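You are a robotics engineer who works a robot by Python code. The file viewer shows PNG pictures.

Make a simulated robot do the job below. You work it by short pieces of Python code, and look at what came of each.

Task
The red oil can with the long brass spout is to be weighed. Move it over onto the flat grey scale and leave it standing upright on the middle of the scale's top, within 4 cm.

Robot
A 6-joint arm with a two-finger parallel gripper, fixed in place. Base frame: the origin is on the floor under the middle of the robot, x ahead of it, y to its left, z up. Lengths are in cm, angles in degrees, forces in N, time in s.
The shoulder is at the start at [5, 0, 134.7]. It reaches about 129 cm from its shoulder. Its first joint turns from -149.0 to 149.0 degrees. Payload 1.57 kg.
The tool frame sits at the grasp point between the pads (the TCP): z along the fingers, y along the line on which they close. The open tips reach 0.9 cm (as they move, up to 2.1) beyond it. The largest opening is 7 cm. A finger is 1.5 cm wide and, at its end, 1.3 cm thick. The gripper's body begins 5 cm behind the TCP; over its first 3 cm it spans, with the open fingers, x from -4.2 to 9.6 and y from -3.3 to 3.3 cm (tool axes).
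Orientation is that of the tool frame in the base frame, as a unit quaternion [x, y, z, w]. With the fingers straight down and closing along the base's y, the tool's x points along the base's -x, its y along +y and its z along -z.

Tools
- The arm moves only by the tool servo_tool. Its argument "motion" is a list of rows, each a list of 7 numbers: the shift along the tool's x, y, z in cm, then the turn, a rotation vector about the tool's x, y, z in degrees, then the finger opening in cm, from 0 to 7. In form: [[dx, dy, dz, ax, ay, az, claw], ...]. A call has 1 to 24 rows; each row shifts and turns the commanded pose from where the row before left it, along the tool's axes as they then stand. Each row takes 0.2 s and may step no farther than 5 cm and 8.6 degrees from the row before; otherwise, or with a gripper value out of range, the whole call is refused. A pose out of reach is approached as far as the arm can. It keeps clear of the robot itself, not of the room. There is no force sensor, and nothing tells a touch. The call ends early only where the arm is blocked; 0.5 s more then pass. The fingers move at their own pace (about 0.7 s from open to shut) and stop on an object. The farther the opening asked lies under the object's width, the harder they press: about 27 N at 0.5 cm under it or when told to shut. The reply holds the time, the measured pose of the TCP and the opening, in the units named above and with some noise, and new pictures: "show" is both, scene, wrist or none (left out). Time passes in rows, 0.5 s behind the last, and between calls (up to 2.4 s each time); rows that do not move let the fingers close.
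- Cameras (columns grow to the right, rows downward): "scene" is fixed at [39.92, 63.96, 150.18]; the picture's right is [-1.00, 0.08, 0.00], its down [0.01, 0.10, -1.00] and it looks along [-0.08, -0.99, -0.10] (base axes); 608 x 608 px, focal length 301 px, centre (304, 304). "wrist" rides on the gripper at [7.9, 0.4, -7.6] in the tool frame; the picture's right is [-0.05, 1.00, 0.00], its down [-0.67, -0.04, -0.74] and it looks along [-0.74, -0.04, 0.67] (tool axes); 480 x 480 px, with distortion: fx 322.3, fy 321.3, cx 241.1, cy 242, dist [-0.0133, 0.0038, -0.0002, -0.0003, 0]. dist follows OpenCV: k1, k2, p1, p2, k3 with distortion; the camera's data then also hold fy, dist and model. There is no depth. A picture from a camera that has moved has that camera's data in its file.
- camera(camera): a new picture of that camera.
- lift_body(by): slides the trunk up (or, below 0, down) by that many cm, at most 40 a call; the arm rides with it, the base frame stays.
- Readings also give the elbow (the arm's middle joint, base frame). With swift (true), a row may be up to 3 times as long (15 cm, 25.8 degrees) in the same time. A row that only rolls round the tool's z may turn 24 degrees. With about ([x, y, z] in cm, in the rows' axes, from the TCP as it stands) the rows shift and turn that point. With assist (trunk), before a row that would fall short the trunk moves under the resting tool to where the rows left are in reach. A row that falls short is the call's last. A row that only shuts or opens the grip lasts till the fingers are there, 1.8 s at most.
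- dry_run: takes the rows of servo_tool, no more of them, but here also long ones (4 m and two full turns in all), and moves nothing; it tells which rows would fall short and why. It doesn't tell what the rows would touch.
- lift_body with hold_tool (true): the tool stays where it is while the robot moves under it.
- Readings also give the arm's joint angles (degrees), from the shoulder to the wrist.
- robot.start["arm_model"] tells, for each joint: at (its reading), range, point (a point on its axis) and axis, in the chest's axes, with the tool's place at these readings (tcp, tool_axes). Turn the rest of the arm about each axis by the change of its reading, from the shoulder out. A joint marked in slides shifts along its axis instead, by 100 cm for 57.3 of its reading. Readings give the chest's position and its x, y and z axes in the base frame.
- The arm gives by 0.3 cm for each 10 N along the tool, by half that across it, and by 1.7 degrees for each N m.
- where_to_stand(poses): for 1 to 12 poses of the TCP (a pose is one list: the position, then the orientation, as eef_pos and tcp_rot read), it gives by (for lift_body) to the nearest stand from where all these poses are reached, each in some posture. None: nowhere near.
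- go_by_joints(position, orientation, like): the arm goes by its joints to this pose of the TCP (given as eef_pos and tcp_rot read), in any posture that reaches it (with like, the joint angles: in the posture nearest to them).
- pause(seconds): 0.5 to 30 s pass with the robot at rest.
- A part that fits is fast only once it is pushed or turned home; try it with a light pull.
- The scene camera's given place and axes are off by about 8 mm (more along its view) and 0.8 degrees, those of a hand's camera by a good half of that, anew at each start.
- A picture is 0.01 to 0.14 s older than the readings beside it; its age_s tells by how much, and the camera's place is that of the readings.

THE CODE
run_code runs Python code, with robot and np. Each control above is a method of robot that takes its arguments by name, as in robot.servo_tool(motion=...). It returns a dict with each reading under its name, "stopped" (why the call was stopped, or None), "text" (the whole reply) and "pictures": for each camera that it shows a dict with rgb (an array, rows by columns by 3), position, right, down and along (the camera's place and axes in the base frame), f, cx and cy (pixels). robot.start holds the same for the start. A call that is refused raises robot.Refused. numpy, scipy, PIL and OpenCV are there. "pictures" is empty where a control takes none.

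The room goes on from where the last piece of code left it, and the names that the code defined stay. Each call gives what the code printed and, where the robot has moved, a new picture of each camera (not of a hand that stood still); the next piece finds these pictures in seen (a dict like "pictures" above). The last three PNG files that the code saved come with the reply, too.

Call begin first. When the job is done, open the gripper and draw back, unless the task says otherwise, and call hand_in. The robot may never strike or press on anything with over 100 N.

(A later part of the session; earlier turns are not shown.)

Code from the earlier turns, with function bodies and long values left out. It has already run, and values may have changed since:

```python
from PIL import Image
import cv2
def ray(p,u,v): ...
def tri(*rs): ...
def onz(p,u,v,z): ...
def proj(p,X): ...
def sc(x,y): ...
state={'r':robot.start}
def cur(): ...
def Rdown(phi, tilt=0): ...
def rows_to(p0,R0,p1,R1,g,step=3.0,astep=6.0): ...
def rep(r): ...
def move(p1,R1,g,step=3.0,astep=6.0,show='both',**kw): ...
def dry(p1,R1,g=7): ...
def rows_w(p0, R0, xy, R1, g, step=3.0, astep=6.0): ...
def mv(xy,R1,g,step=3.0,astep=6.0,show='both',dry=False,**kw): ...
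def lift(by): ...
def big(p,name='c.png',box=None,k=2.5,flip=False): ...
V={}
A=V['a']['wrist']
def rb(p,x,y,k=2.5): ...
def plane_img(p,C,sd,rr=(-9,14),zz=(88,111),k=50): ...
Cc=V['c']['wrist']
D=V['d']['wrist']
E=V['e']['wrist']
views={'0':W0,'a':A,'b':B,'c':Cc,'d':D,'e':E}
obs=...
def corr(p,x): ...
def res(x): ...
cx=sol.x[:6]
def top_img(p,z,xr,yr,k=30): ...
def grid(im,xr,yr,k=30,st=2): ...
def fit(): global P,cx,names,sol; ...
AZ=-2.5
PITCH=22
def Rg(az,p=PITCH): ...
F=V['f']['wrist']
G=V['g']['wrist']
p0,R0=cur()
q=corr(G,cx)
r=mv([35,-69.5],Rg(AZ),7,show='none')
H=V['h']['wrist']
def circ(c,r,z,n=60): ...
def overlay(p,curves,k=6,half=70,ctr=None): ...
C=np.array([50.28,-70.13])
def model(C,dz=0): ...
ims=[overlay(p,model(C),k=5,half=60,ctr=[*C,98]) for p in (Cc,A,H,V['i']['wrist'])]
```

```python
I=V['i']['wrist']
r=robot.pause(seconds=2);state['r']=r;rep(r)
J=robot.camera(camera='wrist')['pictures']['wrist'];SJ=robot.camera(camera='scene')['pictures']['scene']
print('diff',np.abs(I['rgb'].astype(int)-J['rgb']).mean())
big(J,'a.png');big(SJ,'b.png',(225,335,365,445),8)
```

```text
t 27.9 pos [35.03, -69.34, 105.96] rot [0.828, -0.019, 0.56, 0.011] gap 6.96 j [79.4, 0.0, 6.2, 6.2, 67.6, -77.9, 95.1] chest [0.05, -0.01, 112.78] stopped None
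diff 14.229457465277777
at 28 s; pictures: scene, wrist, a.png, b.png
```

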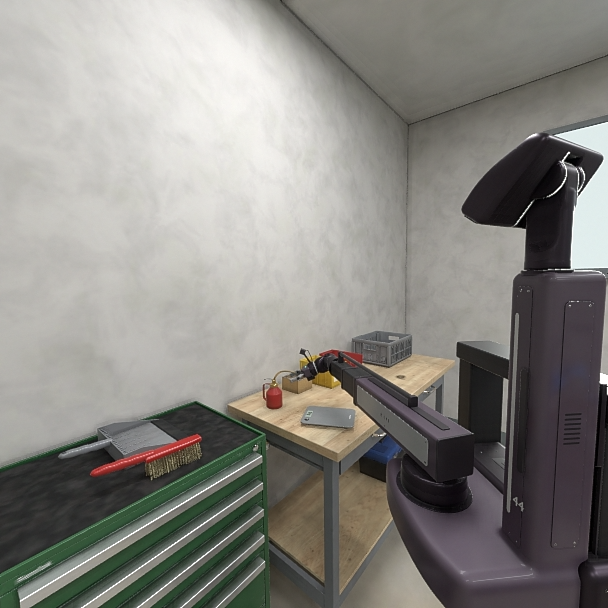

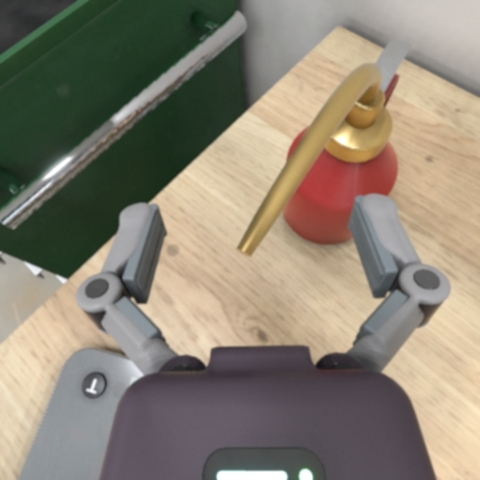

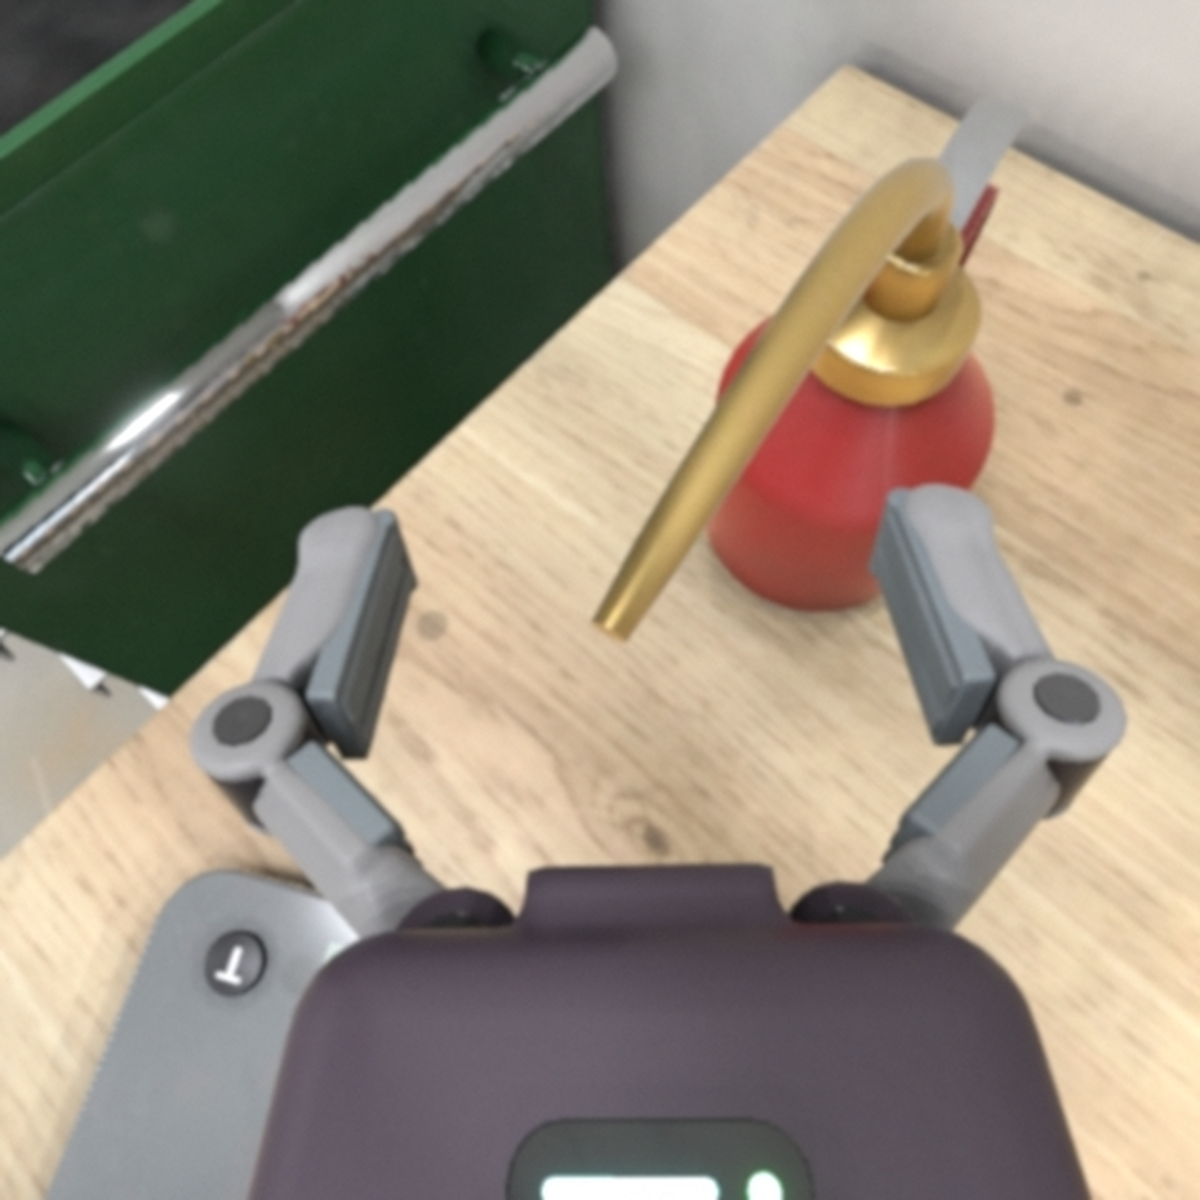

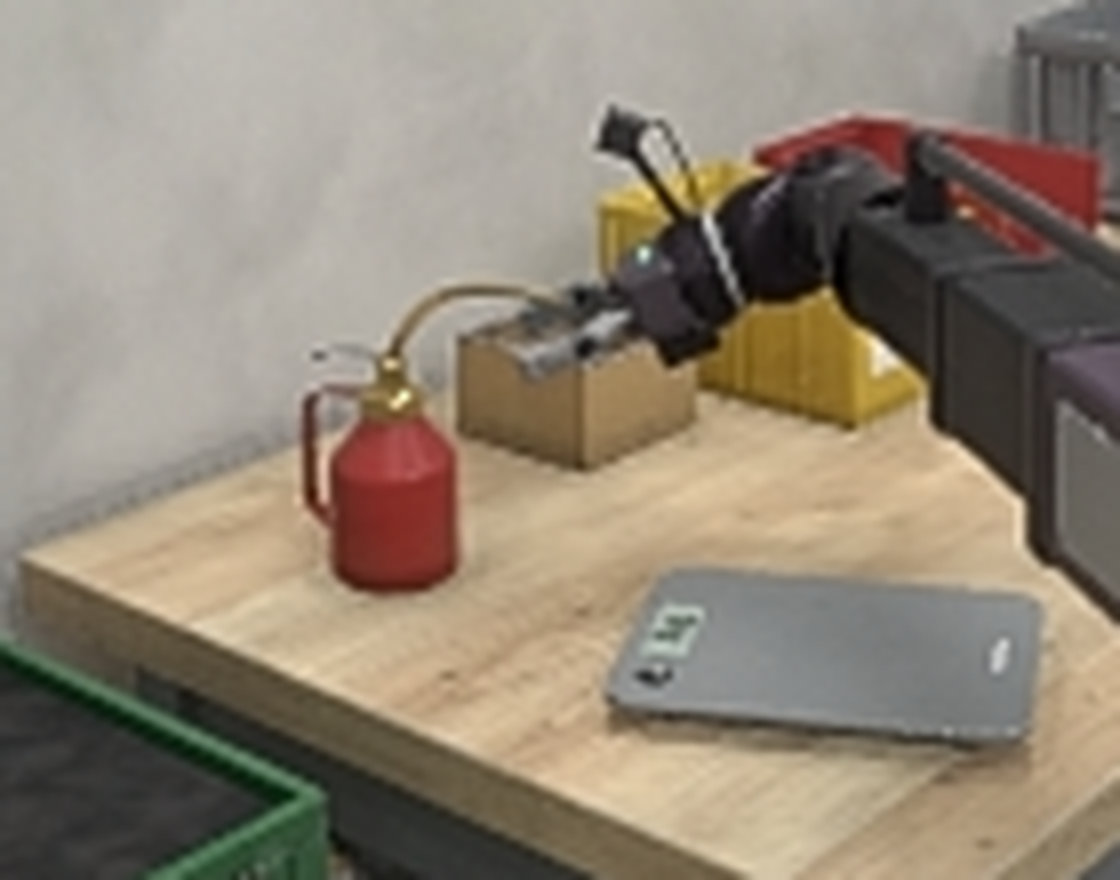

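```python
def hit(p,x,y,z,k=2.5):
    o,d=rb(corr(p,cx),x,y,k);return (o+d*(z-o[2])/d[2]).round(2)
print('collar',hit(J,893,331,100.33),'tip',hit(J,611,630,107.86),'lever',hit(J,1008,108,101.48),'k1',hit(J,432,626,89.9),'T',hit(J,236,963,91.9))
r=mv([29,-69.1],Rg(AZ),7,step=1.5);V['k']=r['pictures'];K=V['k']['wrist']
big(K,'a.png')
```

```text
collar [ 43.42 -75.77 100.33] tip [ 33.94 -68.88 107.86] lever [ 48.9  -79.29 101.48] k1 [ 40.55 -61.91  89.9 ] T [ 29.93 -56.86  91.9 ]
t 29.4 pos [29.2, -68.99, 105.76] rot [0.828, -0.019, 0.561, 0.012] gap 6.96 j [84.3, 0.0, 5.9, 5.9, 68.1, -82.4, 93.2] chest [0.08, -0.0, 112.7] stopped None
at 29 s; pictures: scene, wrist, a.png
```

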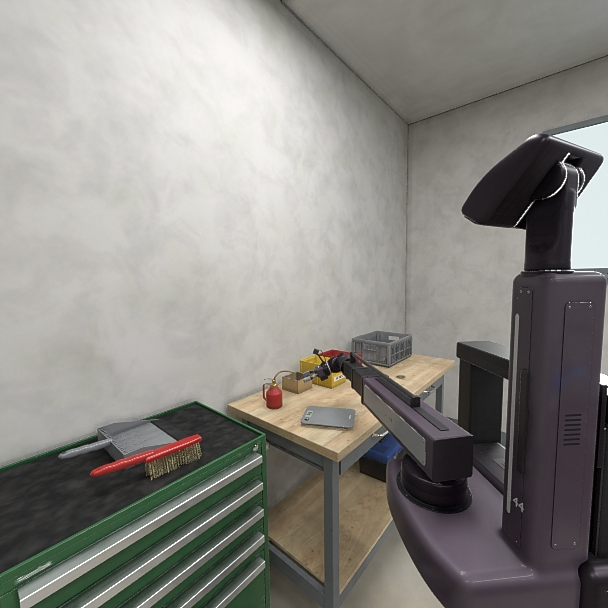

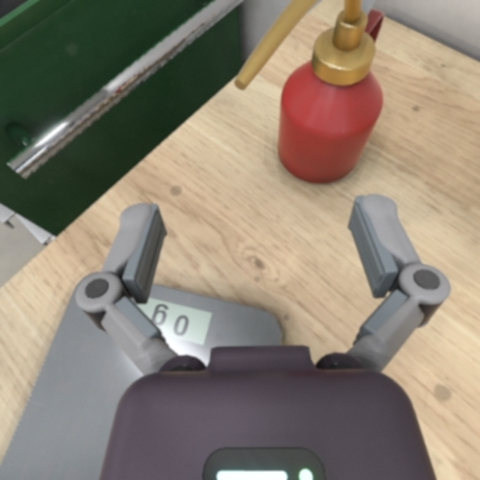

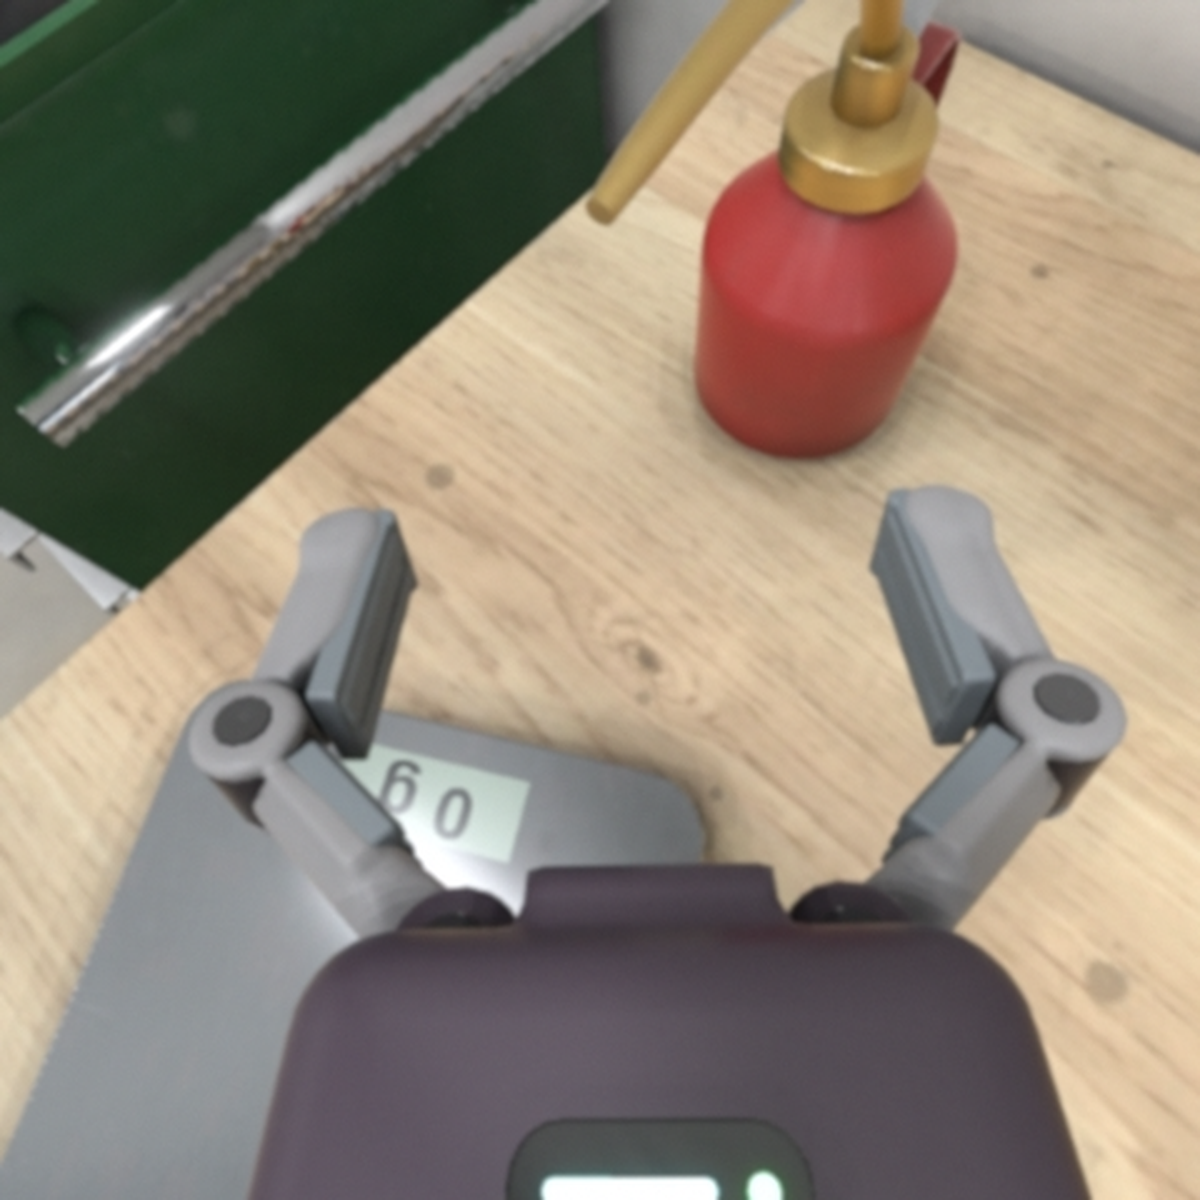

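```python
print('tip',tri(rb(corr(J,cx),611,630),rb(corr(K,cx),600,211)),'collar',hit(K,857,140,100.33))
print('box',hit(G,1003,930,90),'yellow',hit(D,655,662,90),hit(D,573,738,90))
AZ=-1.5
C=np.array([43.42,-75.77])
def av(az): return np.array([np.cos(np.radians(az)),np.sin(np.radians(az))])
r=mv(C-14.5*av(AZ),Rg(AZ),7,step=1.5);V['l']=r['pictures'];Lw=V['l']['wrist']
def model(C,dz=0): return [circ(C,2.0,99.65+dz),circ(C,2.0,100.85+dz),circ(C,3.95,96.9+dz),circ(C,3.75,89.95+dz),circ(C,.9,102.9+dz)]
ims=[overlay(Cc,model([50.28,-70.15]),k=6,half=50,ctr=[50.28,-70.15,99])]+[overlay(p,model(C),k=4,half=75,ctr=[*C,98]) for p in (J,K,Lw)]
Image.fromarray(np.vstack([np.hstack(ims[:2]),np.hstack(ims[2:])])).save('a.png')
```

```text
tip (array([ 33.93, -68.9 , 107.89]), [0.02, 0.02]) collar [ 43.52 -75.75 100.33]
box [ 31.55 -89.5   90.  ] yellow [ 12.72 -94.84  90.  ] [   3.48 -102.62   90.  ]
t 30.9 pos [28.82, -75.41, 105.69] rot [0.828, -0.009, 0.56, 0.009] gap 6.96 j [85.0, 0.0, 7.8, 7.8, 68.0, -83.9, 92.2] chest [0.08, -0.0, 112.7] stopped None
at 31 s; pictures: scene, wrist, a.png
```

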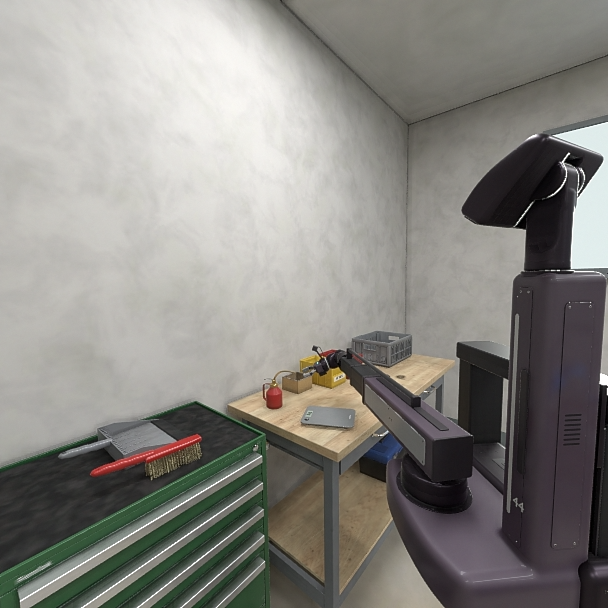

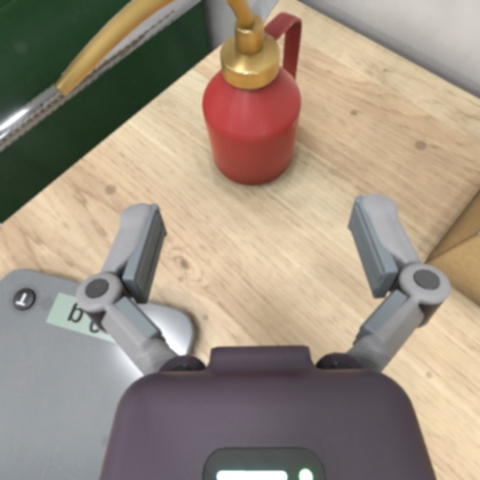

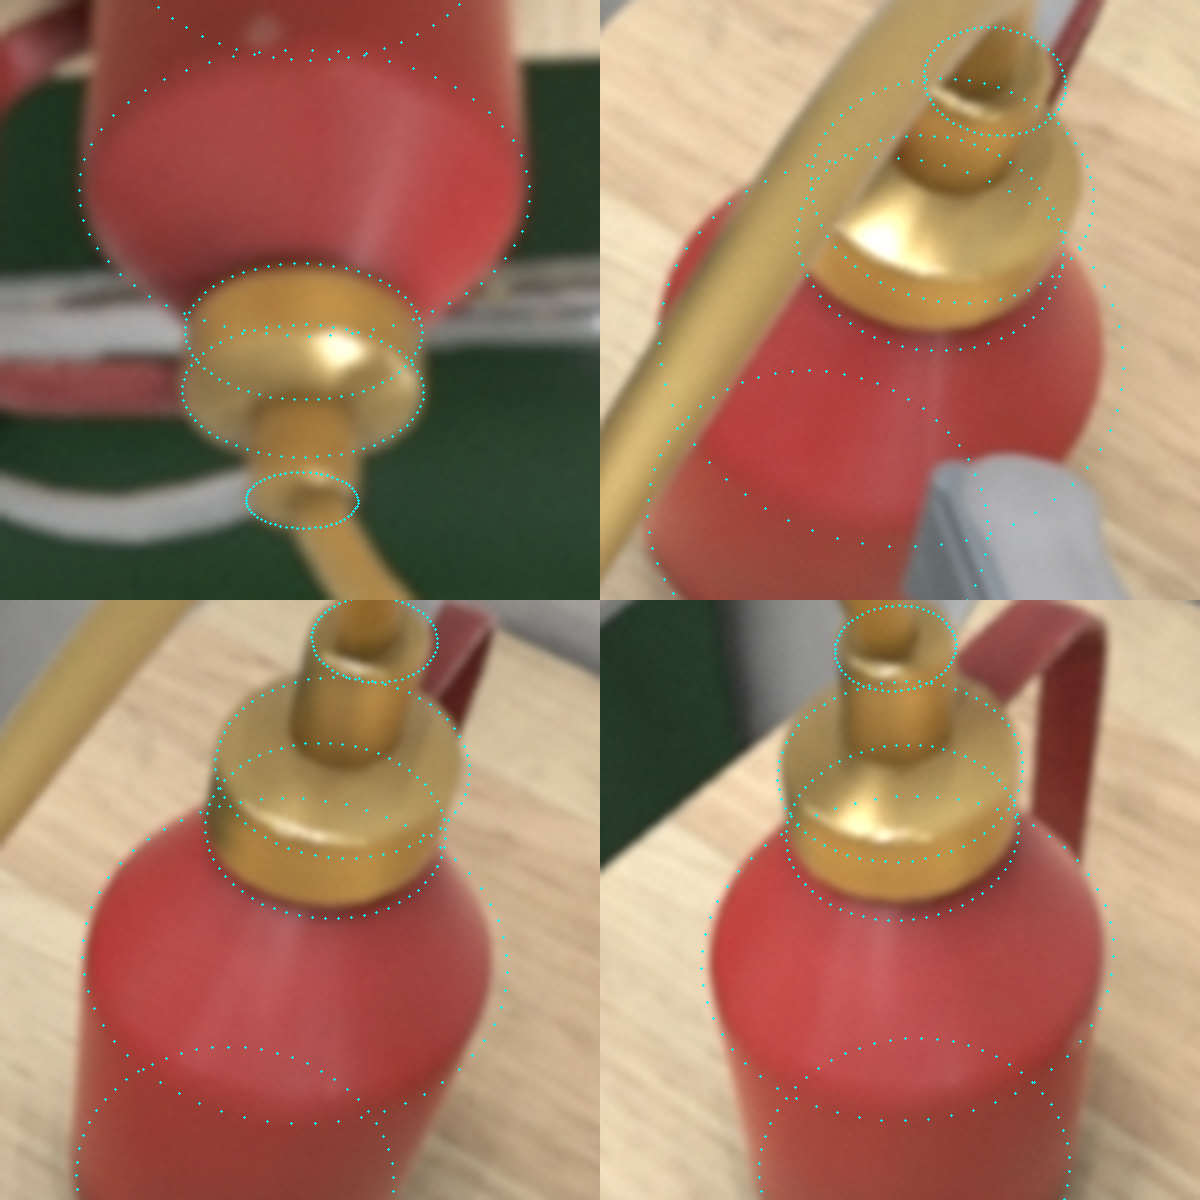

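```python
C=np.array([43.6,-75.72])
lift(100.8-cur()[0][2])
r=mv(C-7*av(AZ),Rg(AZ),7,step=1.2);V['m']=r['pictures'];M=V['m']['wrist']
def model(C,dz=0): return [circ(C,1.9,99.68+dz),circ(C,1.9,100.9+dz),circ(C,3.8,96.9+dz),circ(C,.85,102.9+dz)]
Image.fromarray(overlay(M,model(C),k=5,half=110,ctr=[*C,99])).save('a.png')
big(V['m']['scene'],'b.png',(225,335,365,445),8)
```

```text
t 32.1 pos [28.81, -75.42, 100.71] rot [0.828, -0.009, 0.56, 0.009] gap 6.96 j [84.9, 0.0, 7.8, 7.8, 67.9, -83.9, 92.2] chest [-0.07, 0.02, 107.7] stopped None
t 34.2 pos [36.63, -75.48, 100.8] rot [0.829, -0.012, 0.558, 0.006] gap 6.96 j [79.2, 0.0, 8.1, 8.1, 67.5, -78.7, 94.9] chest [-0.07, 0.01, 107.7] stopped None
at 34 s; pictures: scene, wrist, a.png, b.png
```

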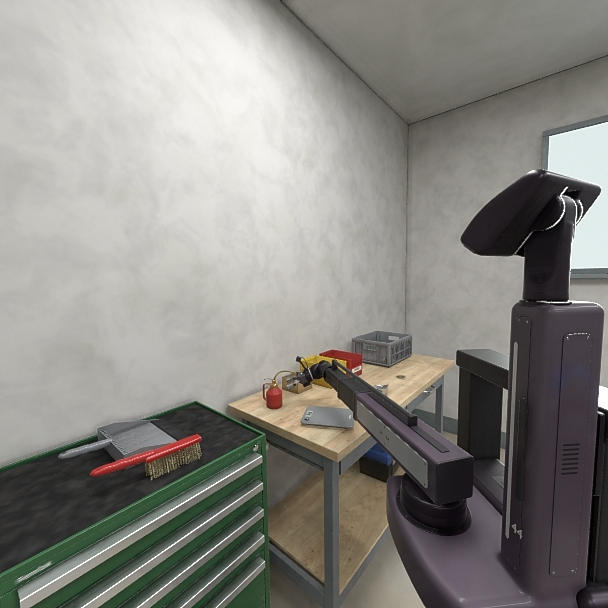

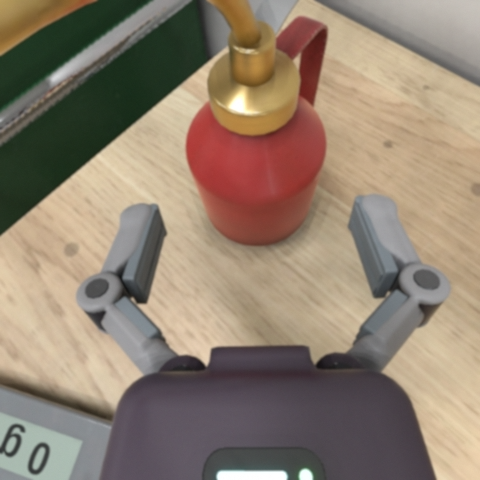

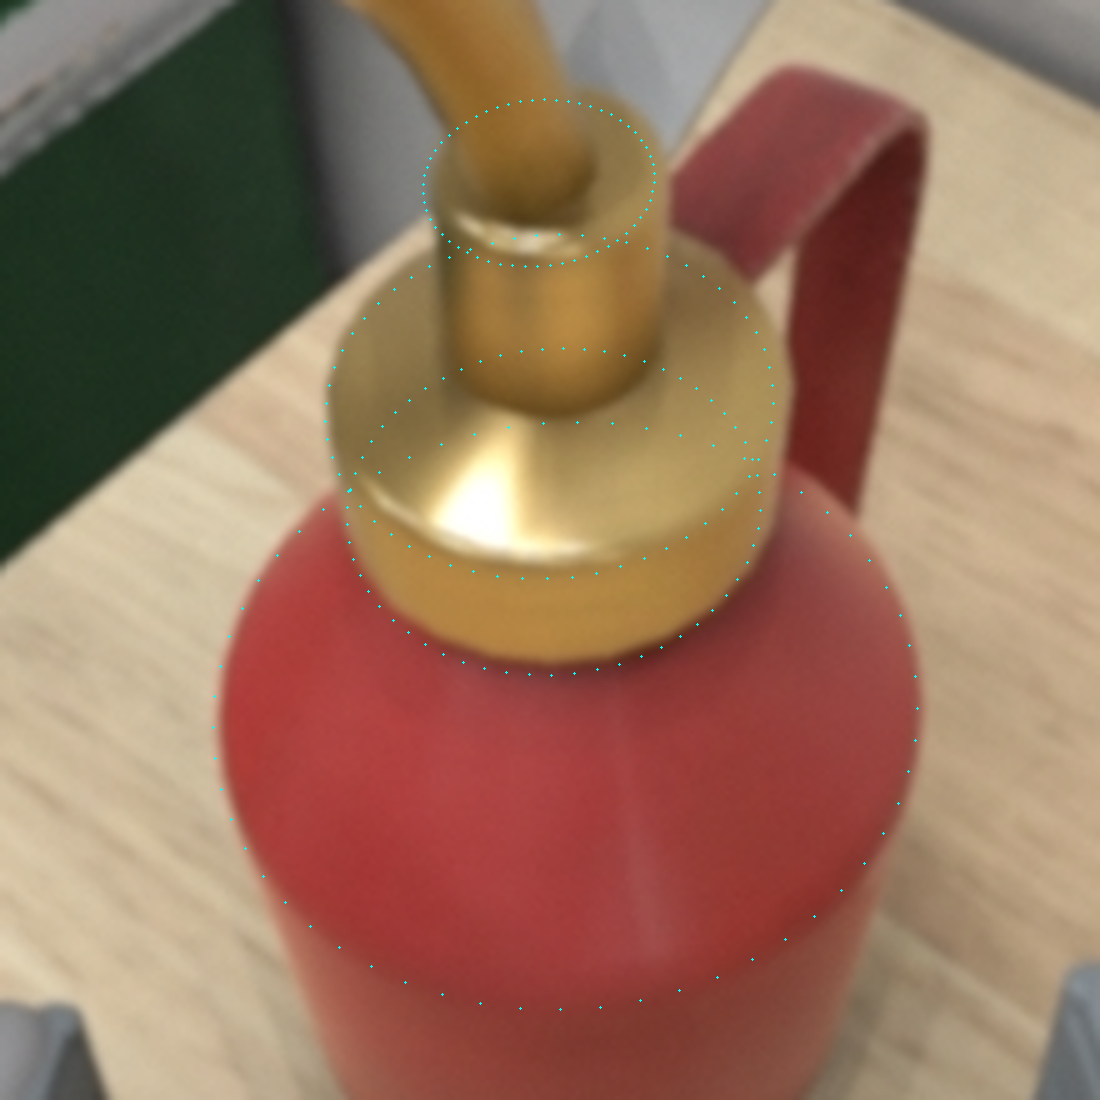

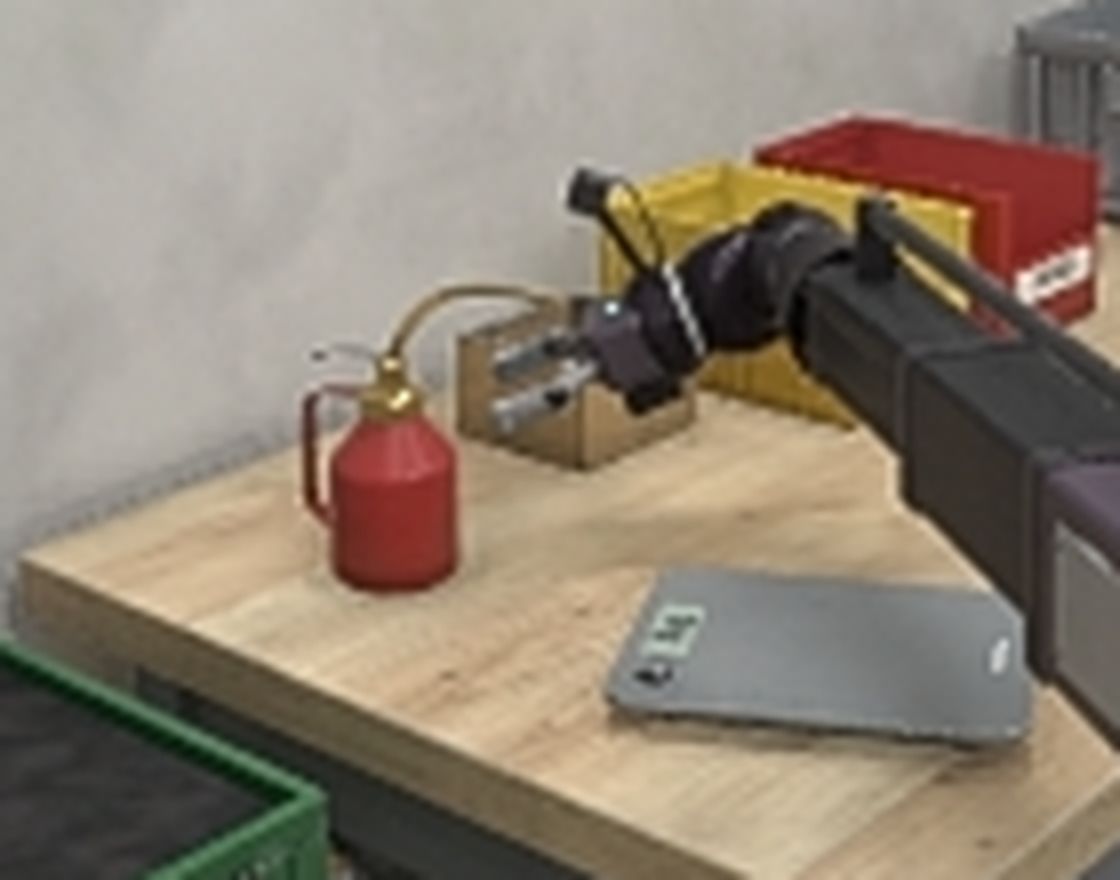

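```python
C=np.array([43.7,-75.8])
r=mv(C-3.5*av(AZ),Rg(AZ),7,step=1.0);V['n']=r['pictures'];N=V['n']['wrist']
Image.fromarray(overlay(N,model(C),k=4,half=130,ctr=[*C,99.5])).save('a.png')
big(V['n']['scene'],'b.png',(250,340,330,420),12)
```

```text
t 35.6 pos [40.25, -75.72, 100.79] rot [0.83, -0.009, 0.558, 0.009] gap 6.96 j [76.5, 0.0, 8.4, 8.4, 67.2, -76.1, 95.5] chest [-0.06, 0.01, 107.7] stopped None
at 36 s; pictures: scene, wrist, a.png, b.png
```

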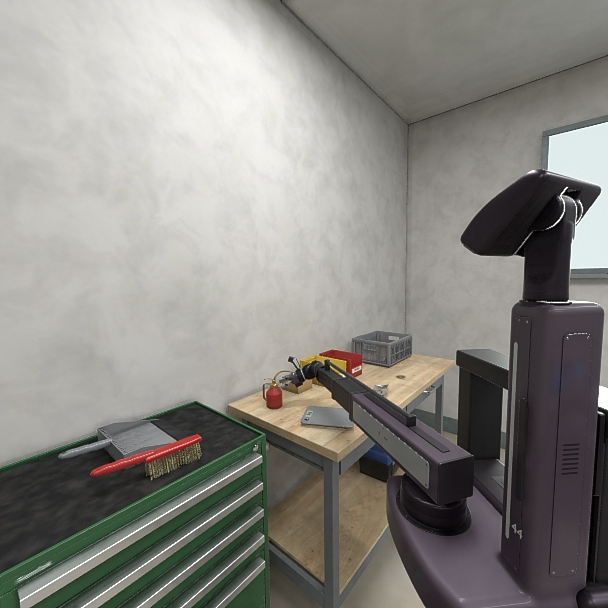

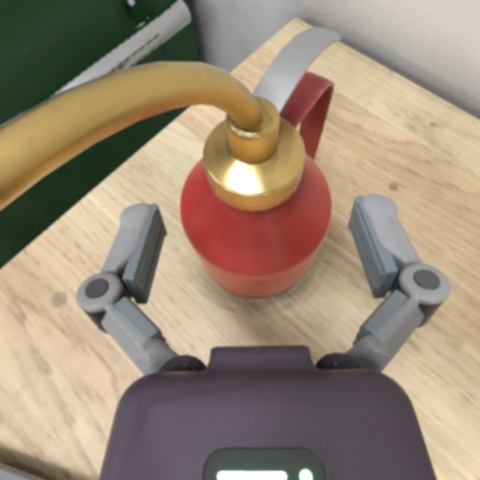

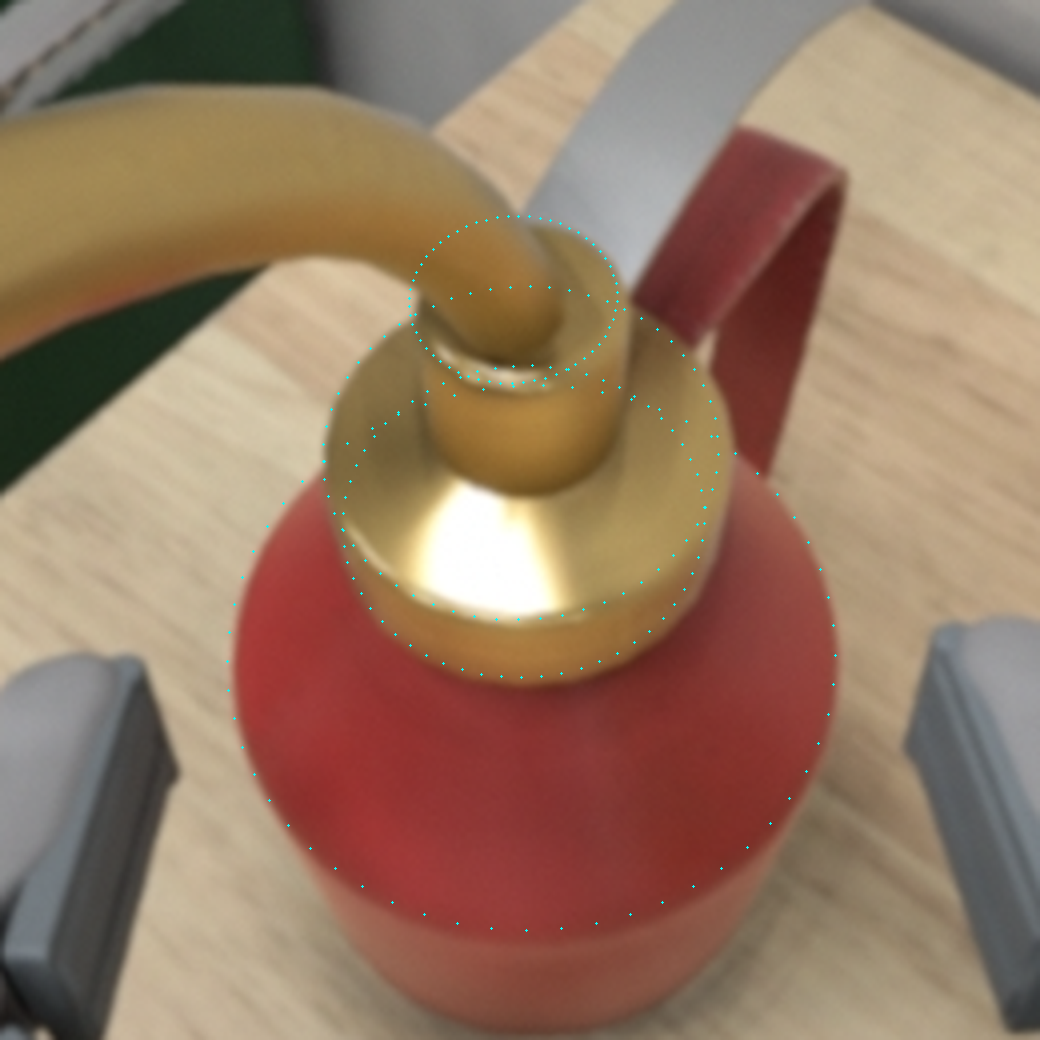

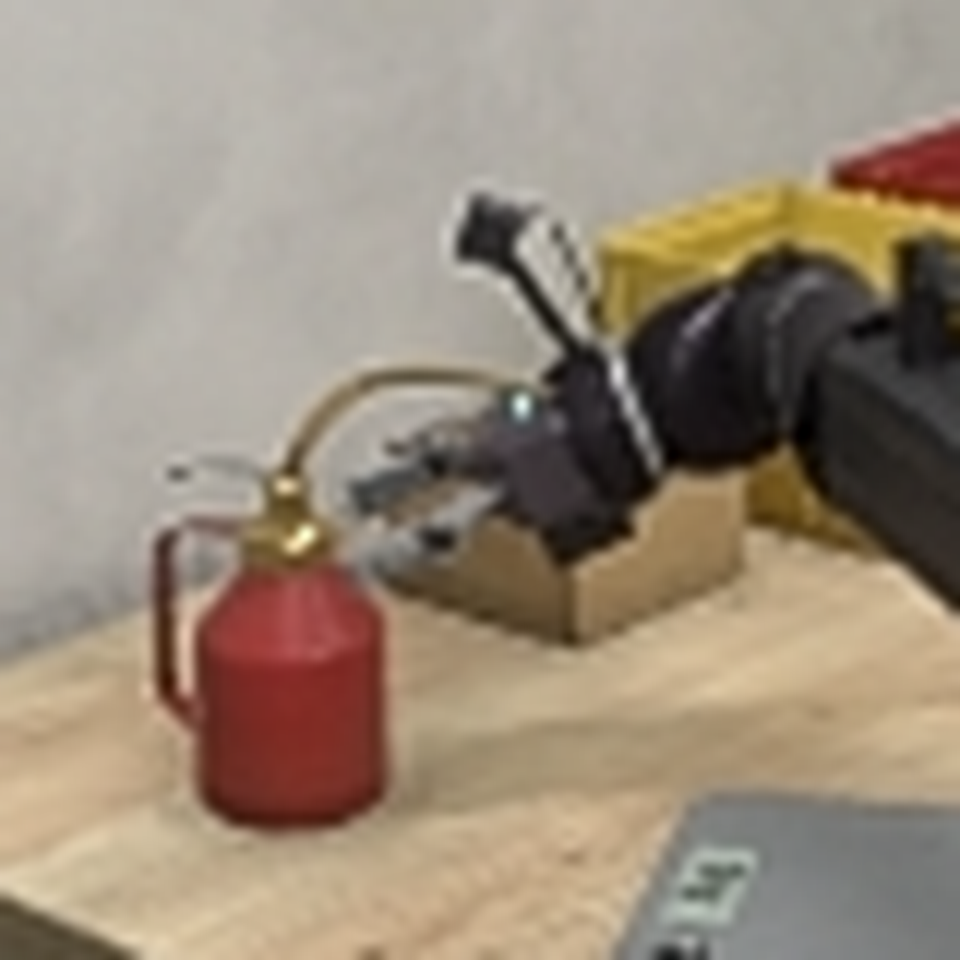

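```python
C=np.array([43.66,-75.83])
r=mv(C-0.75*av(AZ),Rg(AZ),7,step=0.7,show='none')
r=robot.servo_tool(motion=[[0,0,0,0,0,0,5.0]],show='both');state['r']=r;rep(r);V['o']=r['pictures'];O=V['o']['wrist']
Image.fromarray(overlay(O,model(C),k=4,half=140,ctr=[*C,99.5])).save('a.png')
big(V['o']['scene'],'b.png',(250,340,330,420),12)
```

```text
t 36.9 pos [42.94, -75.82, 100.79] rot [0.829, -0.012, 0.559, 0.005] gap 6.96 j [74.7, 0.0, 8.6, 8.6, 67.1, -74.6, 96.7] chest [-0.07, 0.01, 107.7] stopped None
t 37.9 pos [42.93, -75.81, 100.79] rot [0.829, -0.012, 0.559, 0.005] gap 4.95 j [74.7, 0.0, 8.6, 8.6, 67.1, -74.6, 96.7] chest [-0.07, 0.02, 107.7] stopped None
at 38 s; pictures: scene, wrist, a.png, b.png
```

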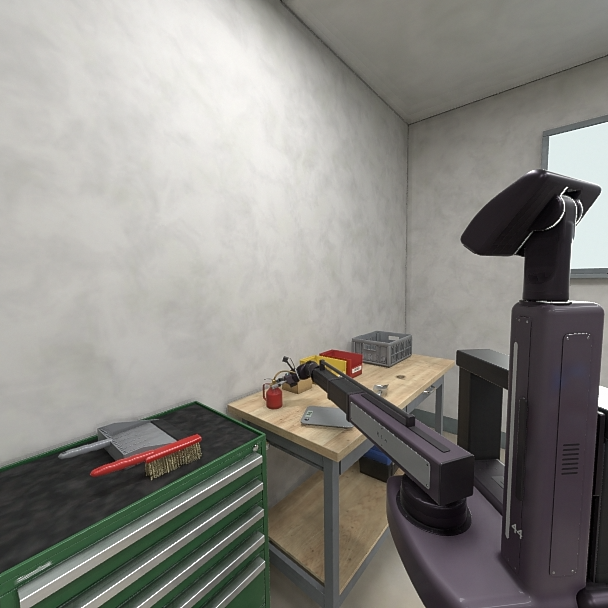

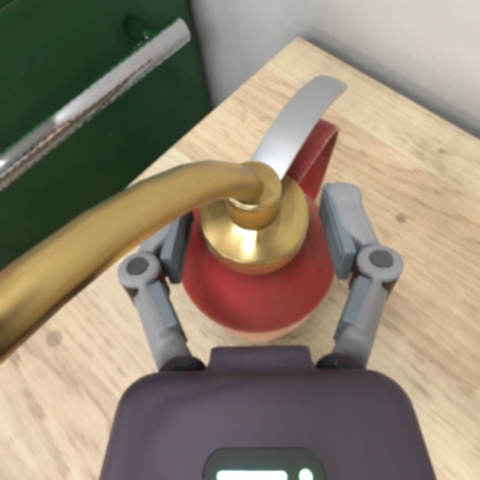

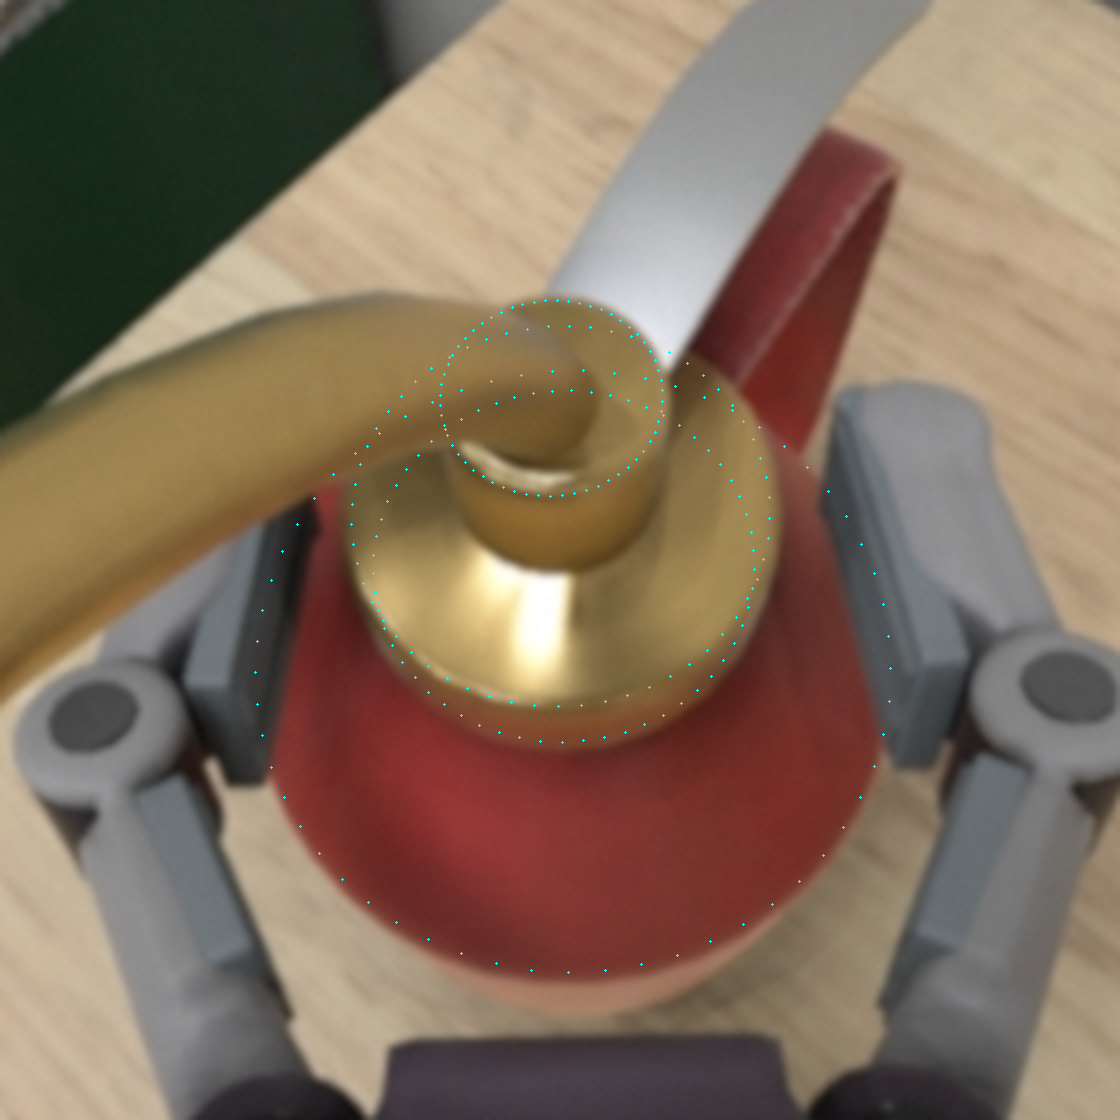

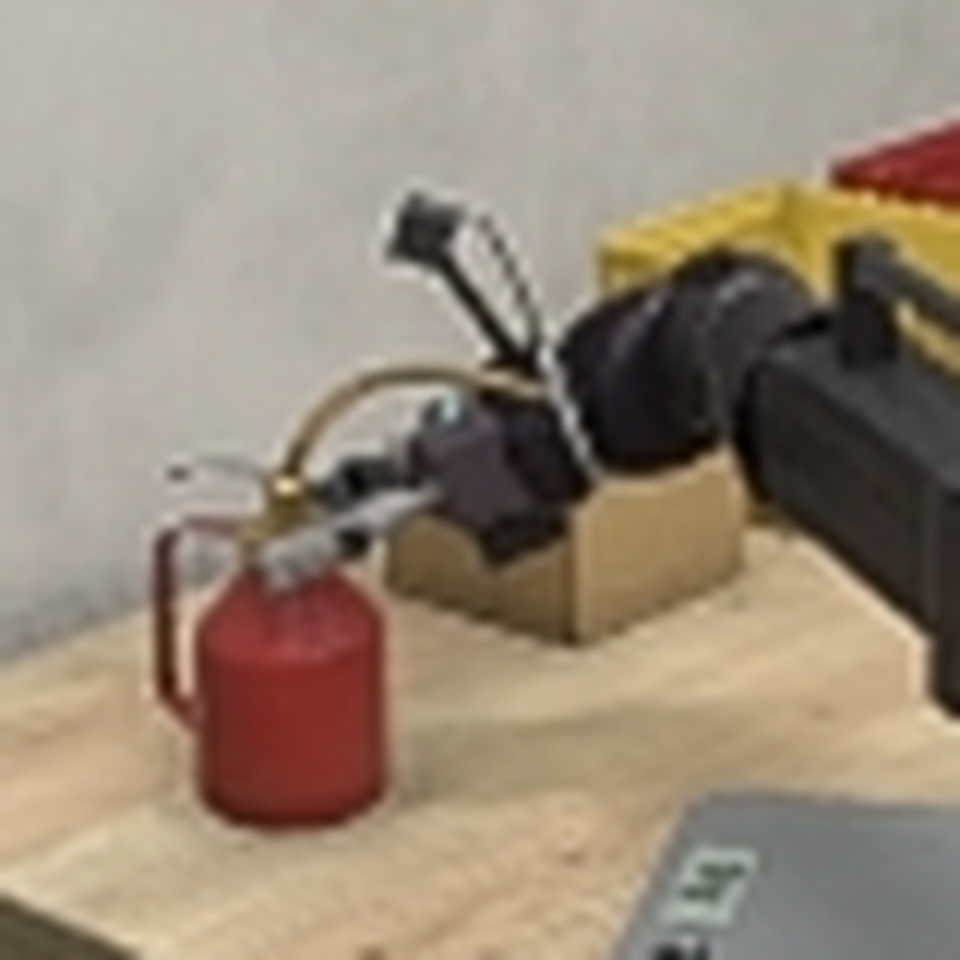

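```python
r=robot.servo_tool(motion=[[0,0,0,0,0,0,4.3],[0,0,0,0,0,0,3.8],[0,0,0,0,0,0,3.0],[0,0,0,0,0,0,3.0]],show='both');state['r']=r;rep(r);V['p']=r['pictures']
zg=cur()[0][2];pg,Rgr=cur()
big(V['p']['wrist'],'a.png',(100,60,420,380),3)
if 3.4<r['finger_gap']<4.2:
    lift(1.5)
    V['q']={c:robot.camera(camera=c)['pictures'][c] for c in ('wrist','scene')}
    big(V['q']['wrist'],'b.png',(100,60,420,380),3)
    big(V['q']['scene'],'c.png',(250,340,330,420),12)
```

```text
t 39.5 pos [42.95, -75.79, 100.91] rot [0.828, -0.012, 0.56, 0.005] gap 3.98 j [74.7, 0.0, 8.6, 8.6, 67.2, -74.6, 96.6] chest [-0.06, 0.02, 107.7] stopped None
t 40.3 pos [42.99, -75.85, 102.36] rot [0.829, -0.012, 0.559, 0.005] gap 3.98 j [74.7, 0.0, 8.7, 8.7, 67.2, -74.6, 96.7] chest [0.07, -0.05, 109.42] stopped None
at 40 s; pictures: scene, wrist, a.png, b.png, c.png
```

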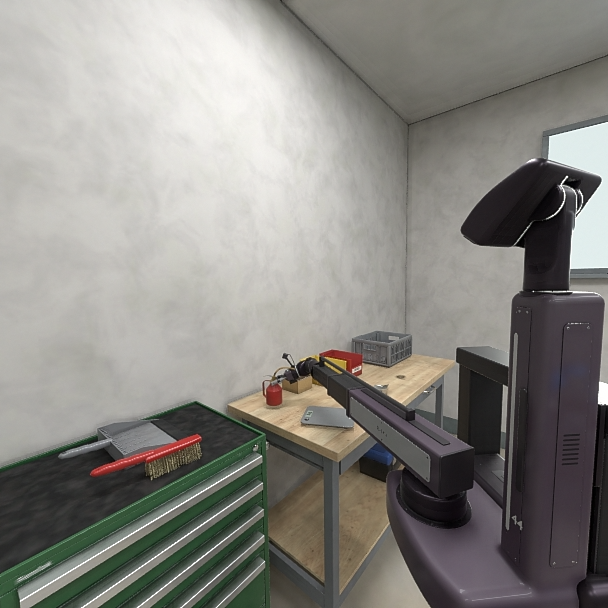

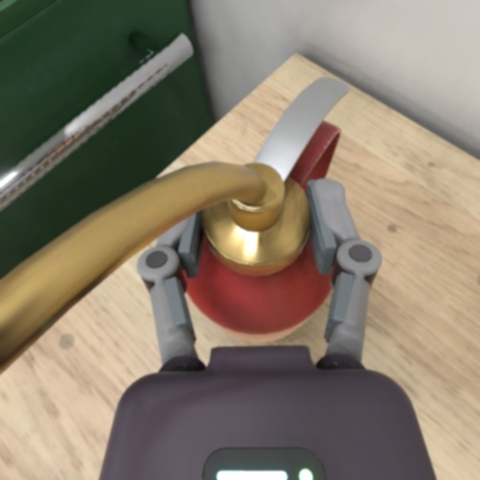

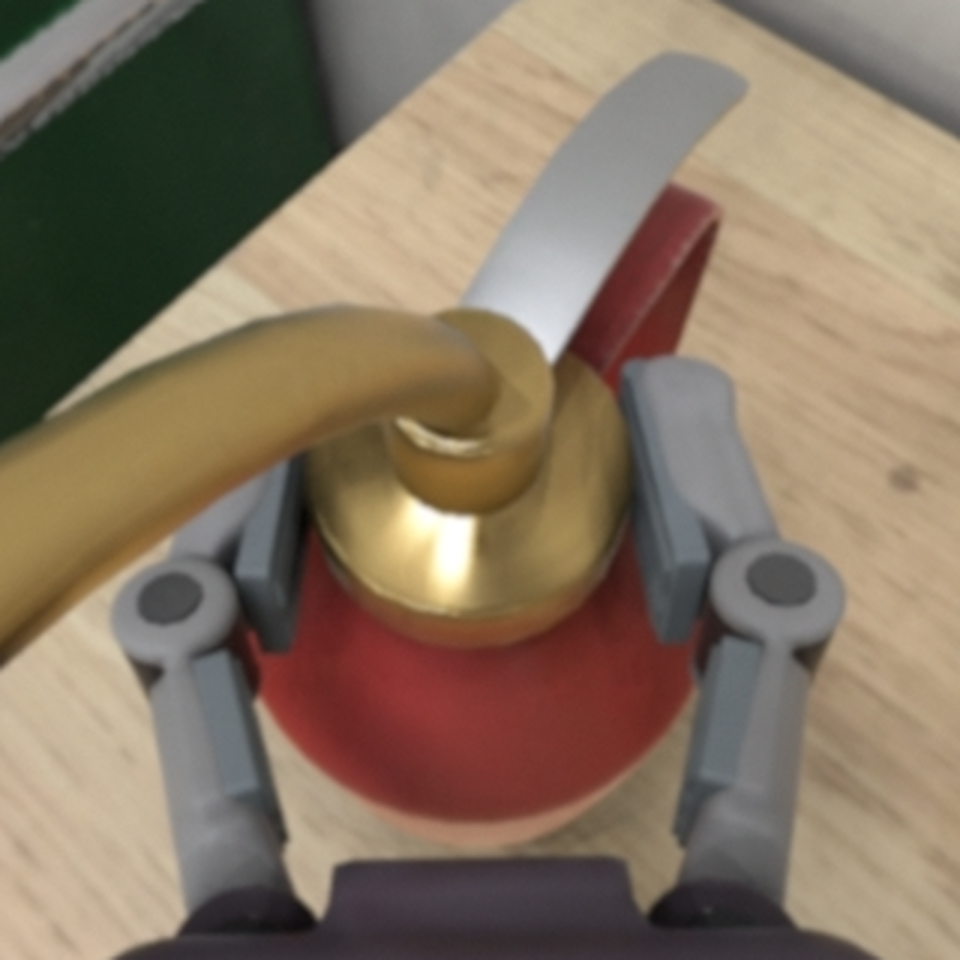

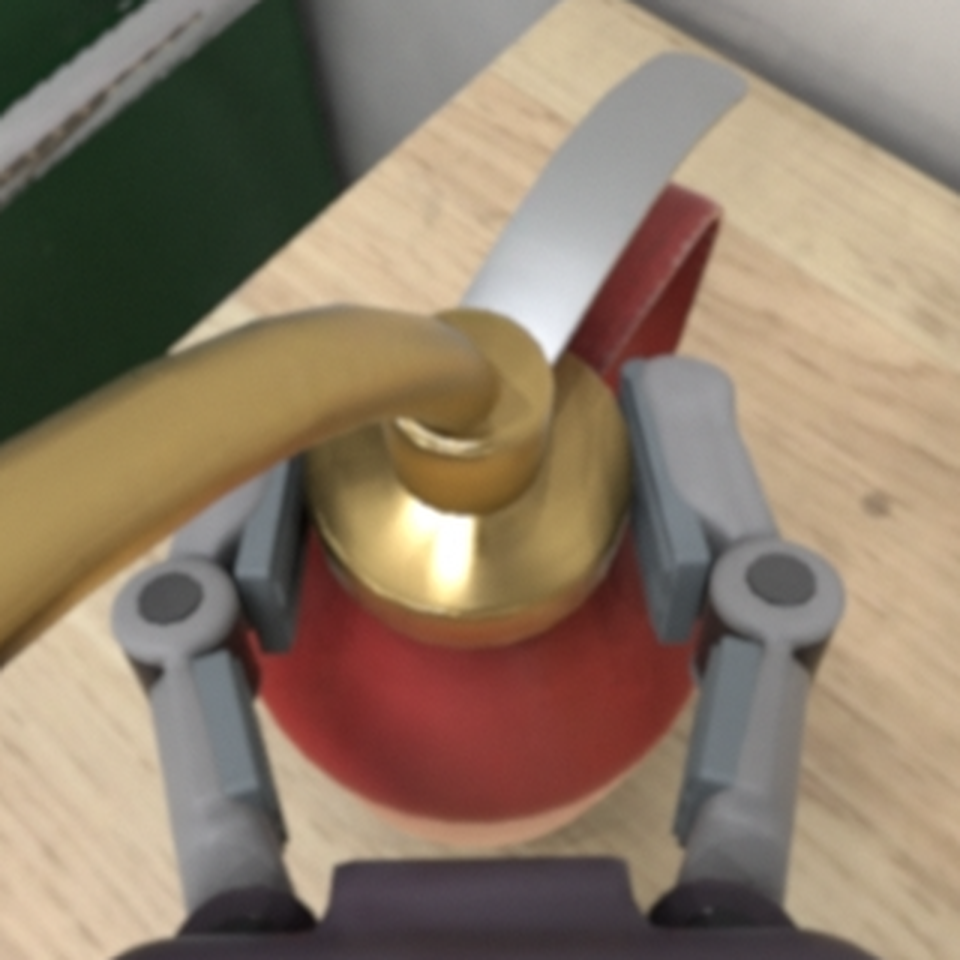

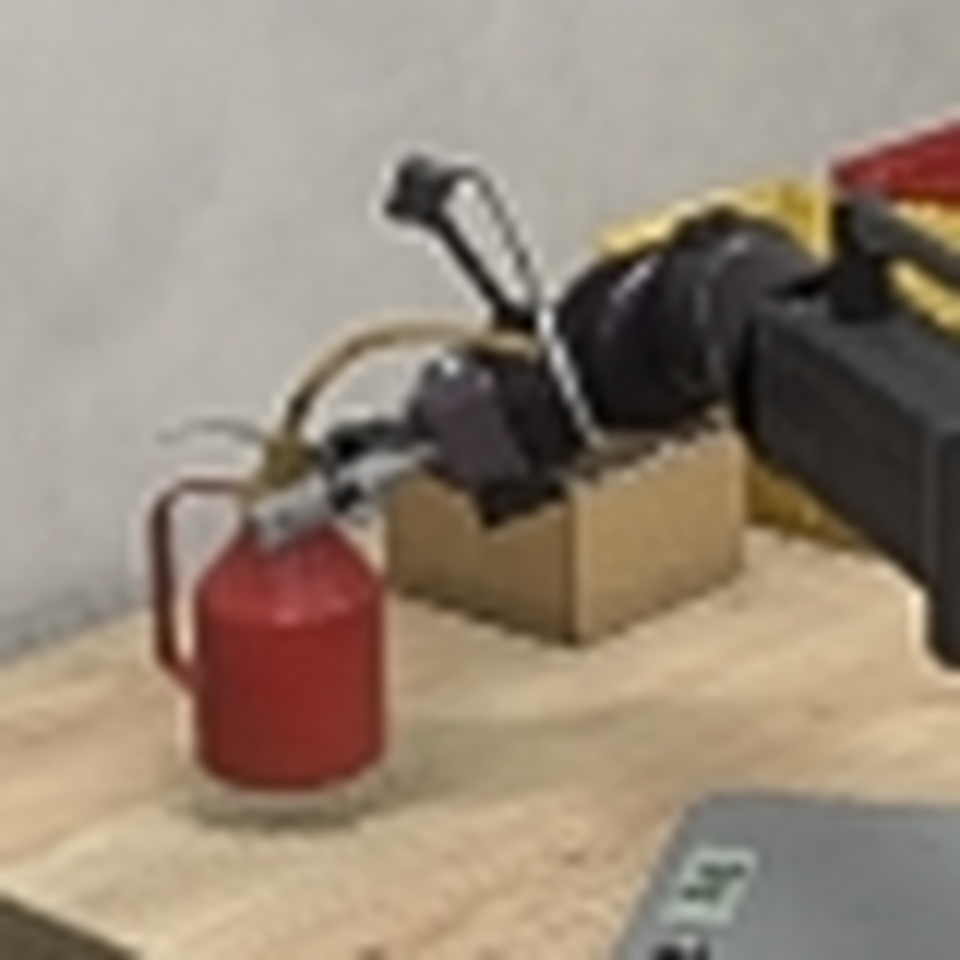

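```python
lift(4.5)
xr,yr=(2,38),(-76,-42)
ims=[top_img(corr(p,cx),91.85,xr,yr).astype(float) for p in (A,D,E)]
w=sum((i.sum(2)>0)*1.0 for i in ims)
Image.fromarray(grid((sum(ims)/np.maximum(w,1)[...,None]).astype(np.uint8),xr,yr)).save('a.png')
edges={'far':[(D,450,330),(D,760,322),(E,742,345),(E,860,15),(F,797,690),(F,775,850)],
'near':[(E,373,20),(E,373,280),(F,535,630),(F,470,860)],
'logo':[(E,440,348),(E,660,390),(D,272,20),(D,345,280)],
'disp':[(A,460,141),(A,760,164),(D,888,30),(D,843,265),(F,610,574),(F,760,605)]}
ax=P['d2'][:2]-P['d1'][:2]+P['d4'][:2]-P['d3'][:2];ax/=np.linalg.norm(ax);bx=np.array([ax[1],-ax[0]])
m={}
for k,l in edges.items():
    pts=np.array([hit(p,x,y,91.85)[:2] for p,x,y in l]);d=pts@(ax if k in('far','near') else bx);m[k]=d.mean();print(k,d.round(2))
SC=ax*(m['far']+m['near'])/2+bx*(m['logo']+m['disp'])/2
print('scale centre',SC.round(2),'size',m['near']-m['far'],m['disp']-m['logo'])
mv(SC-0.75*av(-8),Rg(-8),3.0,step=1.5,dry=True)
```

```text
t 41.5 pos [42.85, -75.8, 106.91] rot [0.828, -0.012, 0.56, 0.005] gap 3.98 j [74.7, 0.0, 8.6, 8.6, 67.2, -74.6, 96.7] chest [0.06, 0.03, 113.85] stopped None
far [-59.52 -59.57 -59.7  -59.65 -59.93 -60.16]
near [-42.99 -42.87 -43.17 -43.1 ]
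logo [25.42 25.32 25.46 25.42]
disp [47.21 47.28 47.1  47.07 47.36 47.25]
scale centre [ 20.04 -59.65] size 16.72173899080243 21.807544289756866
every row is in reach
at 41 s; pictures: scene, wrist, a.png
```

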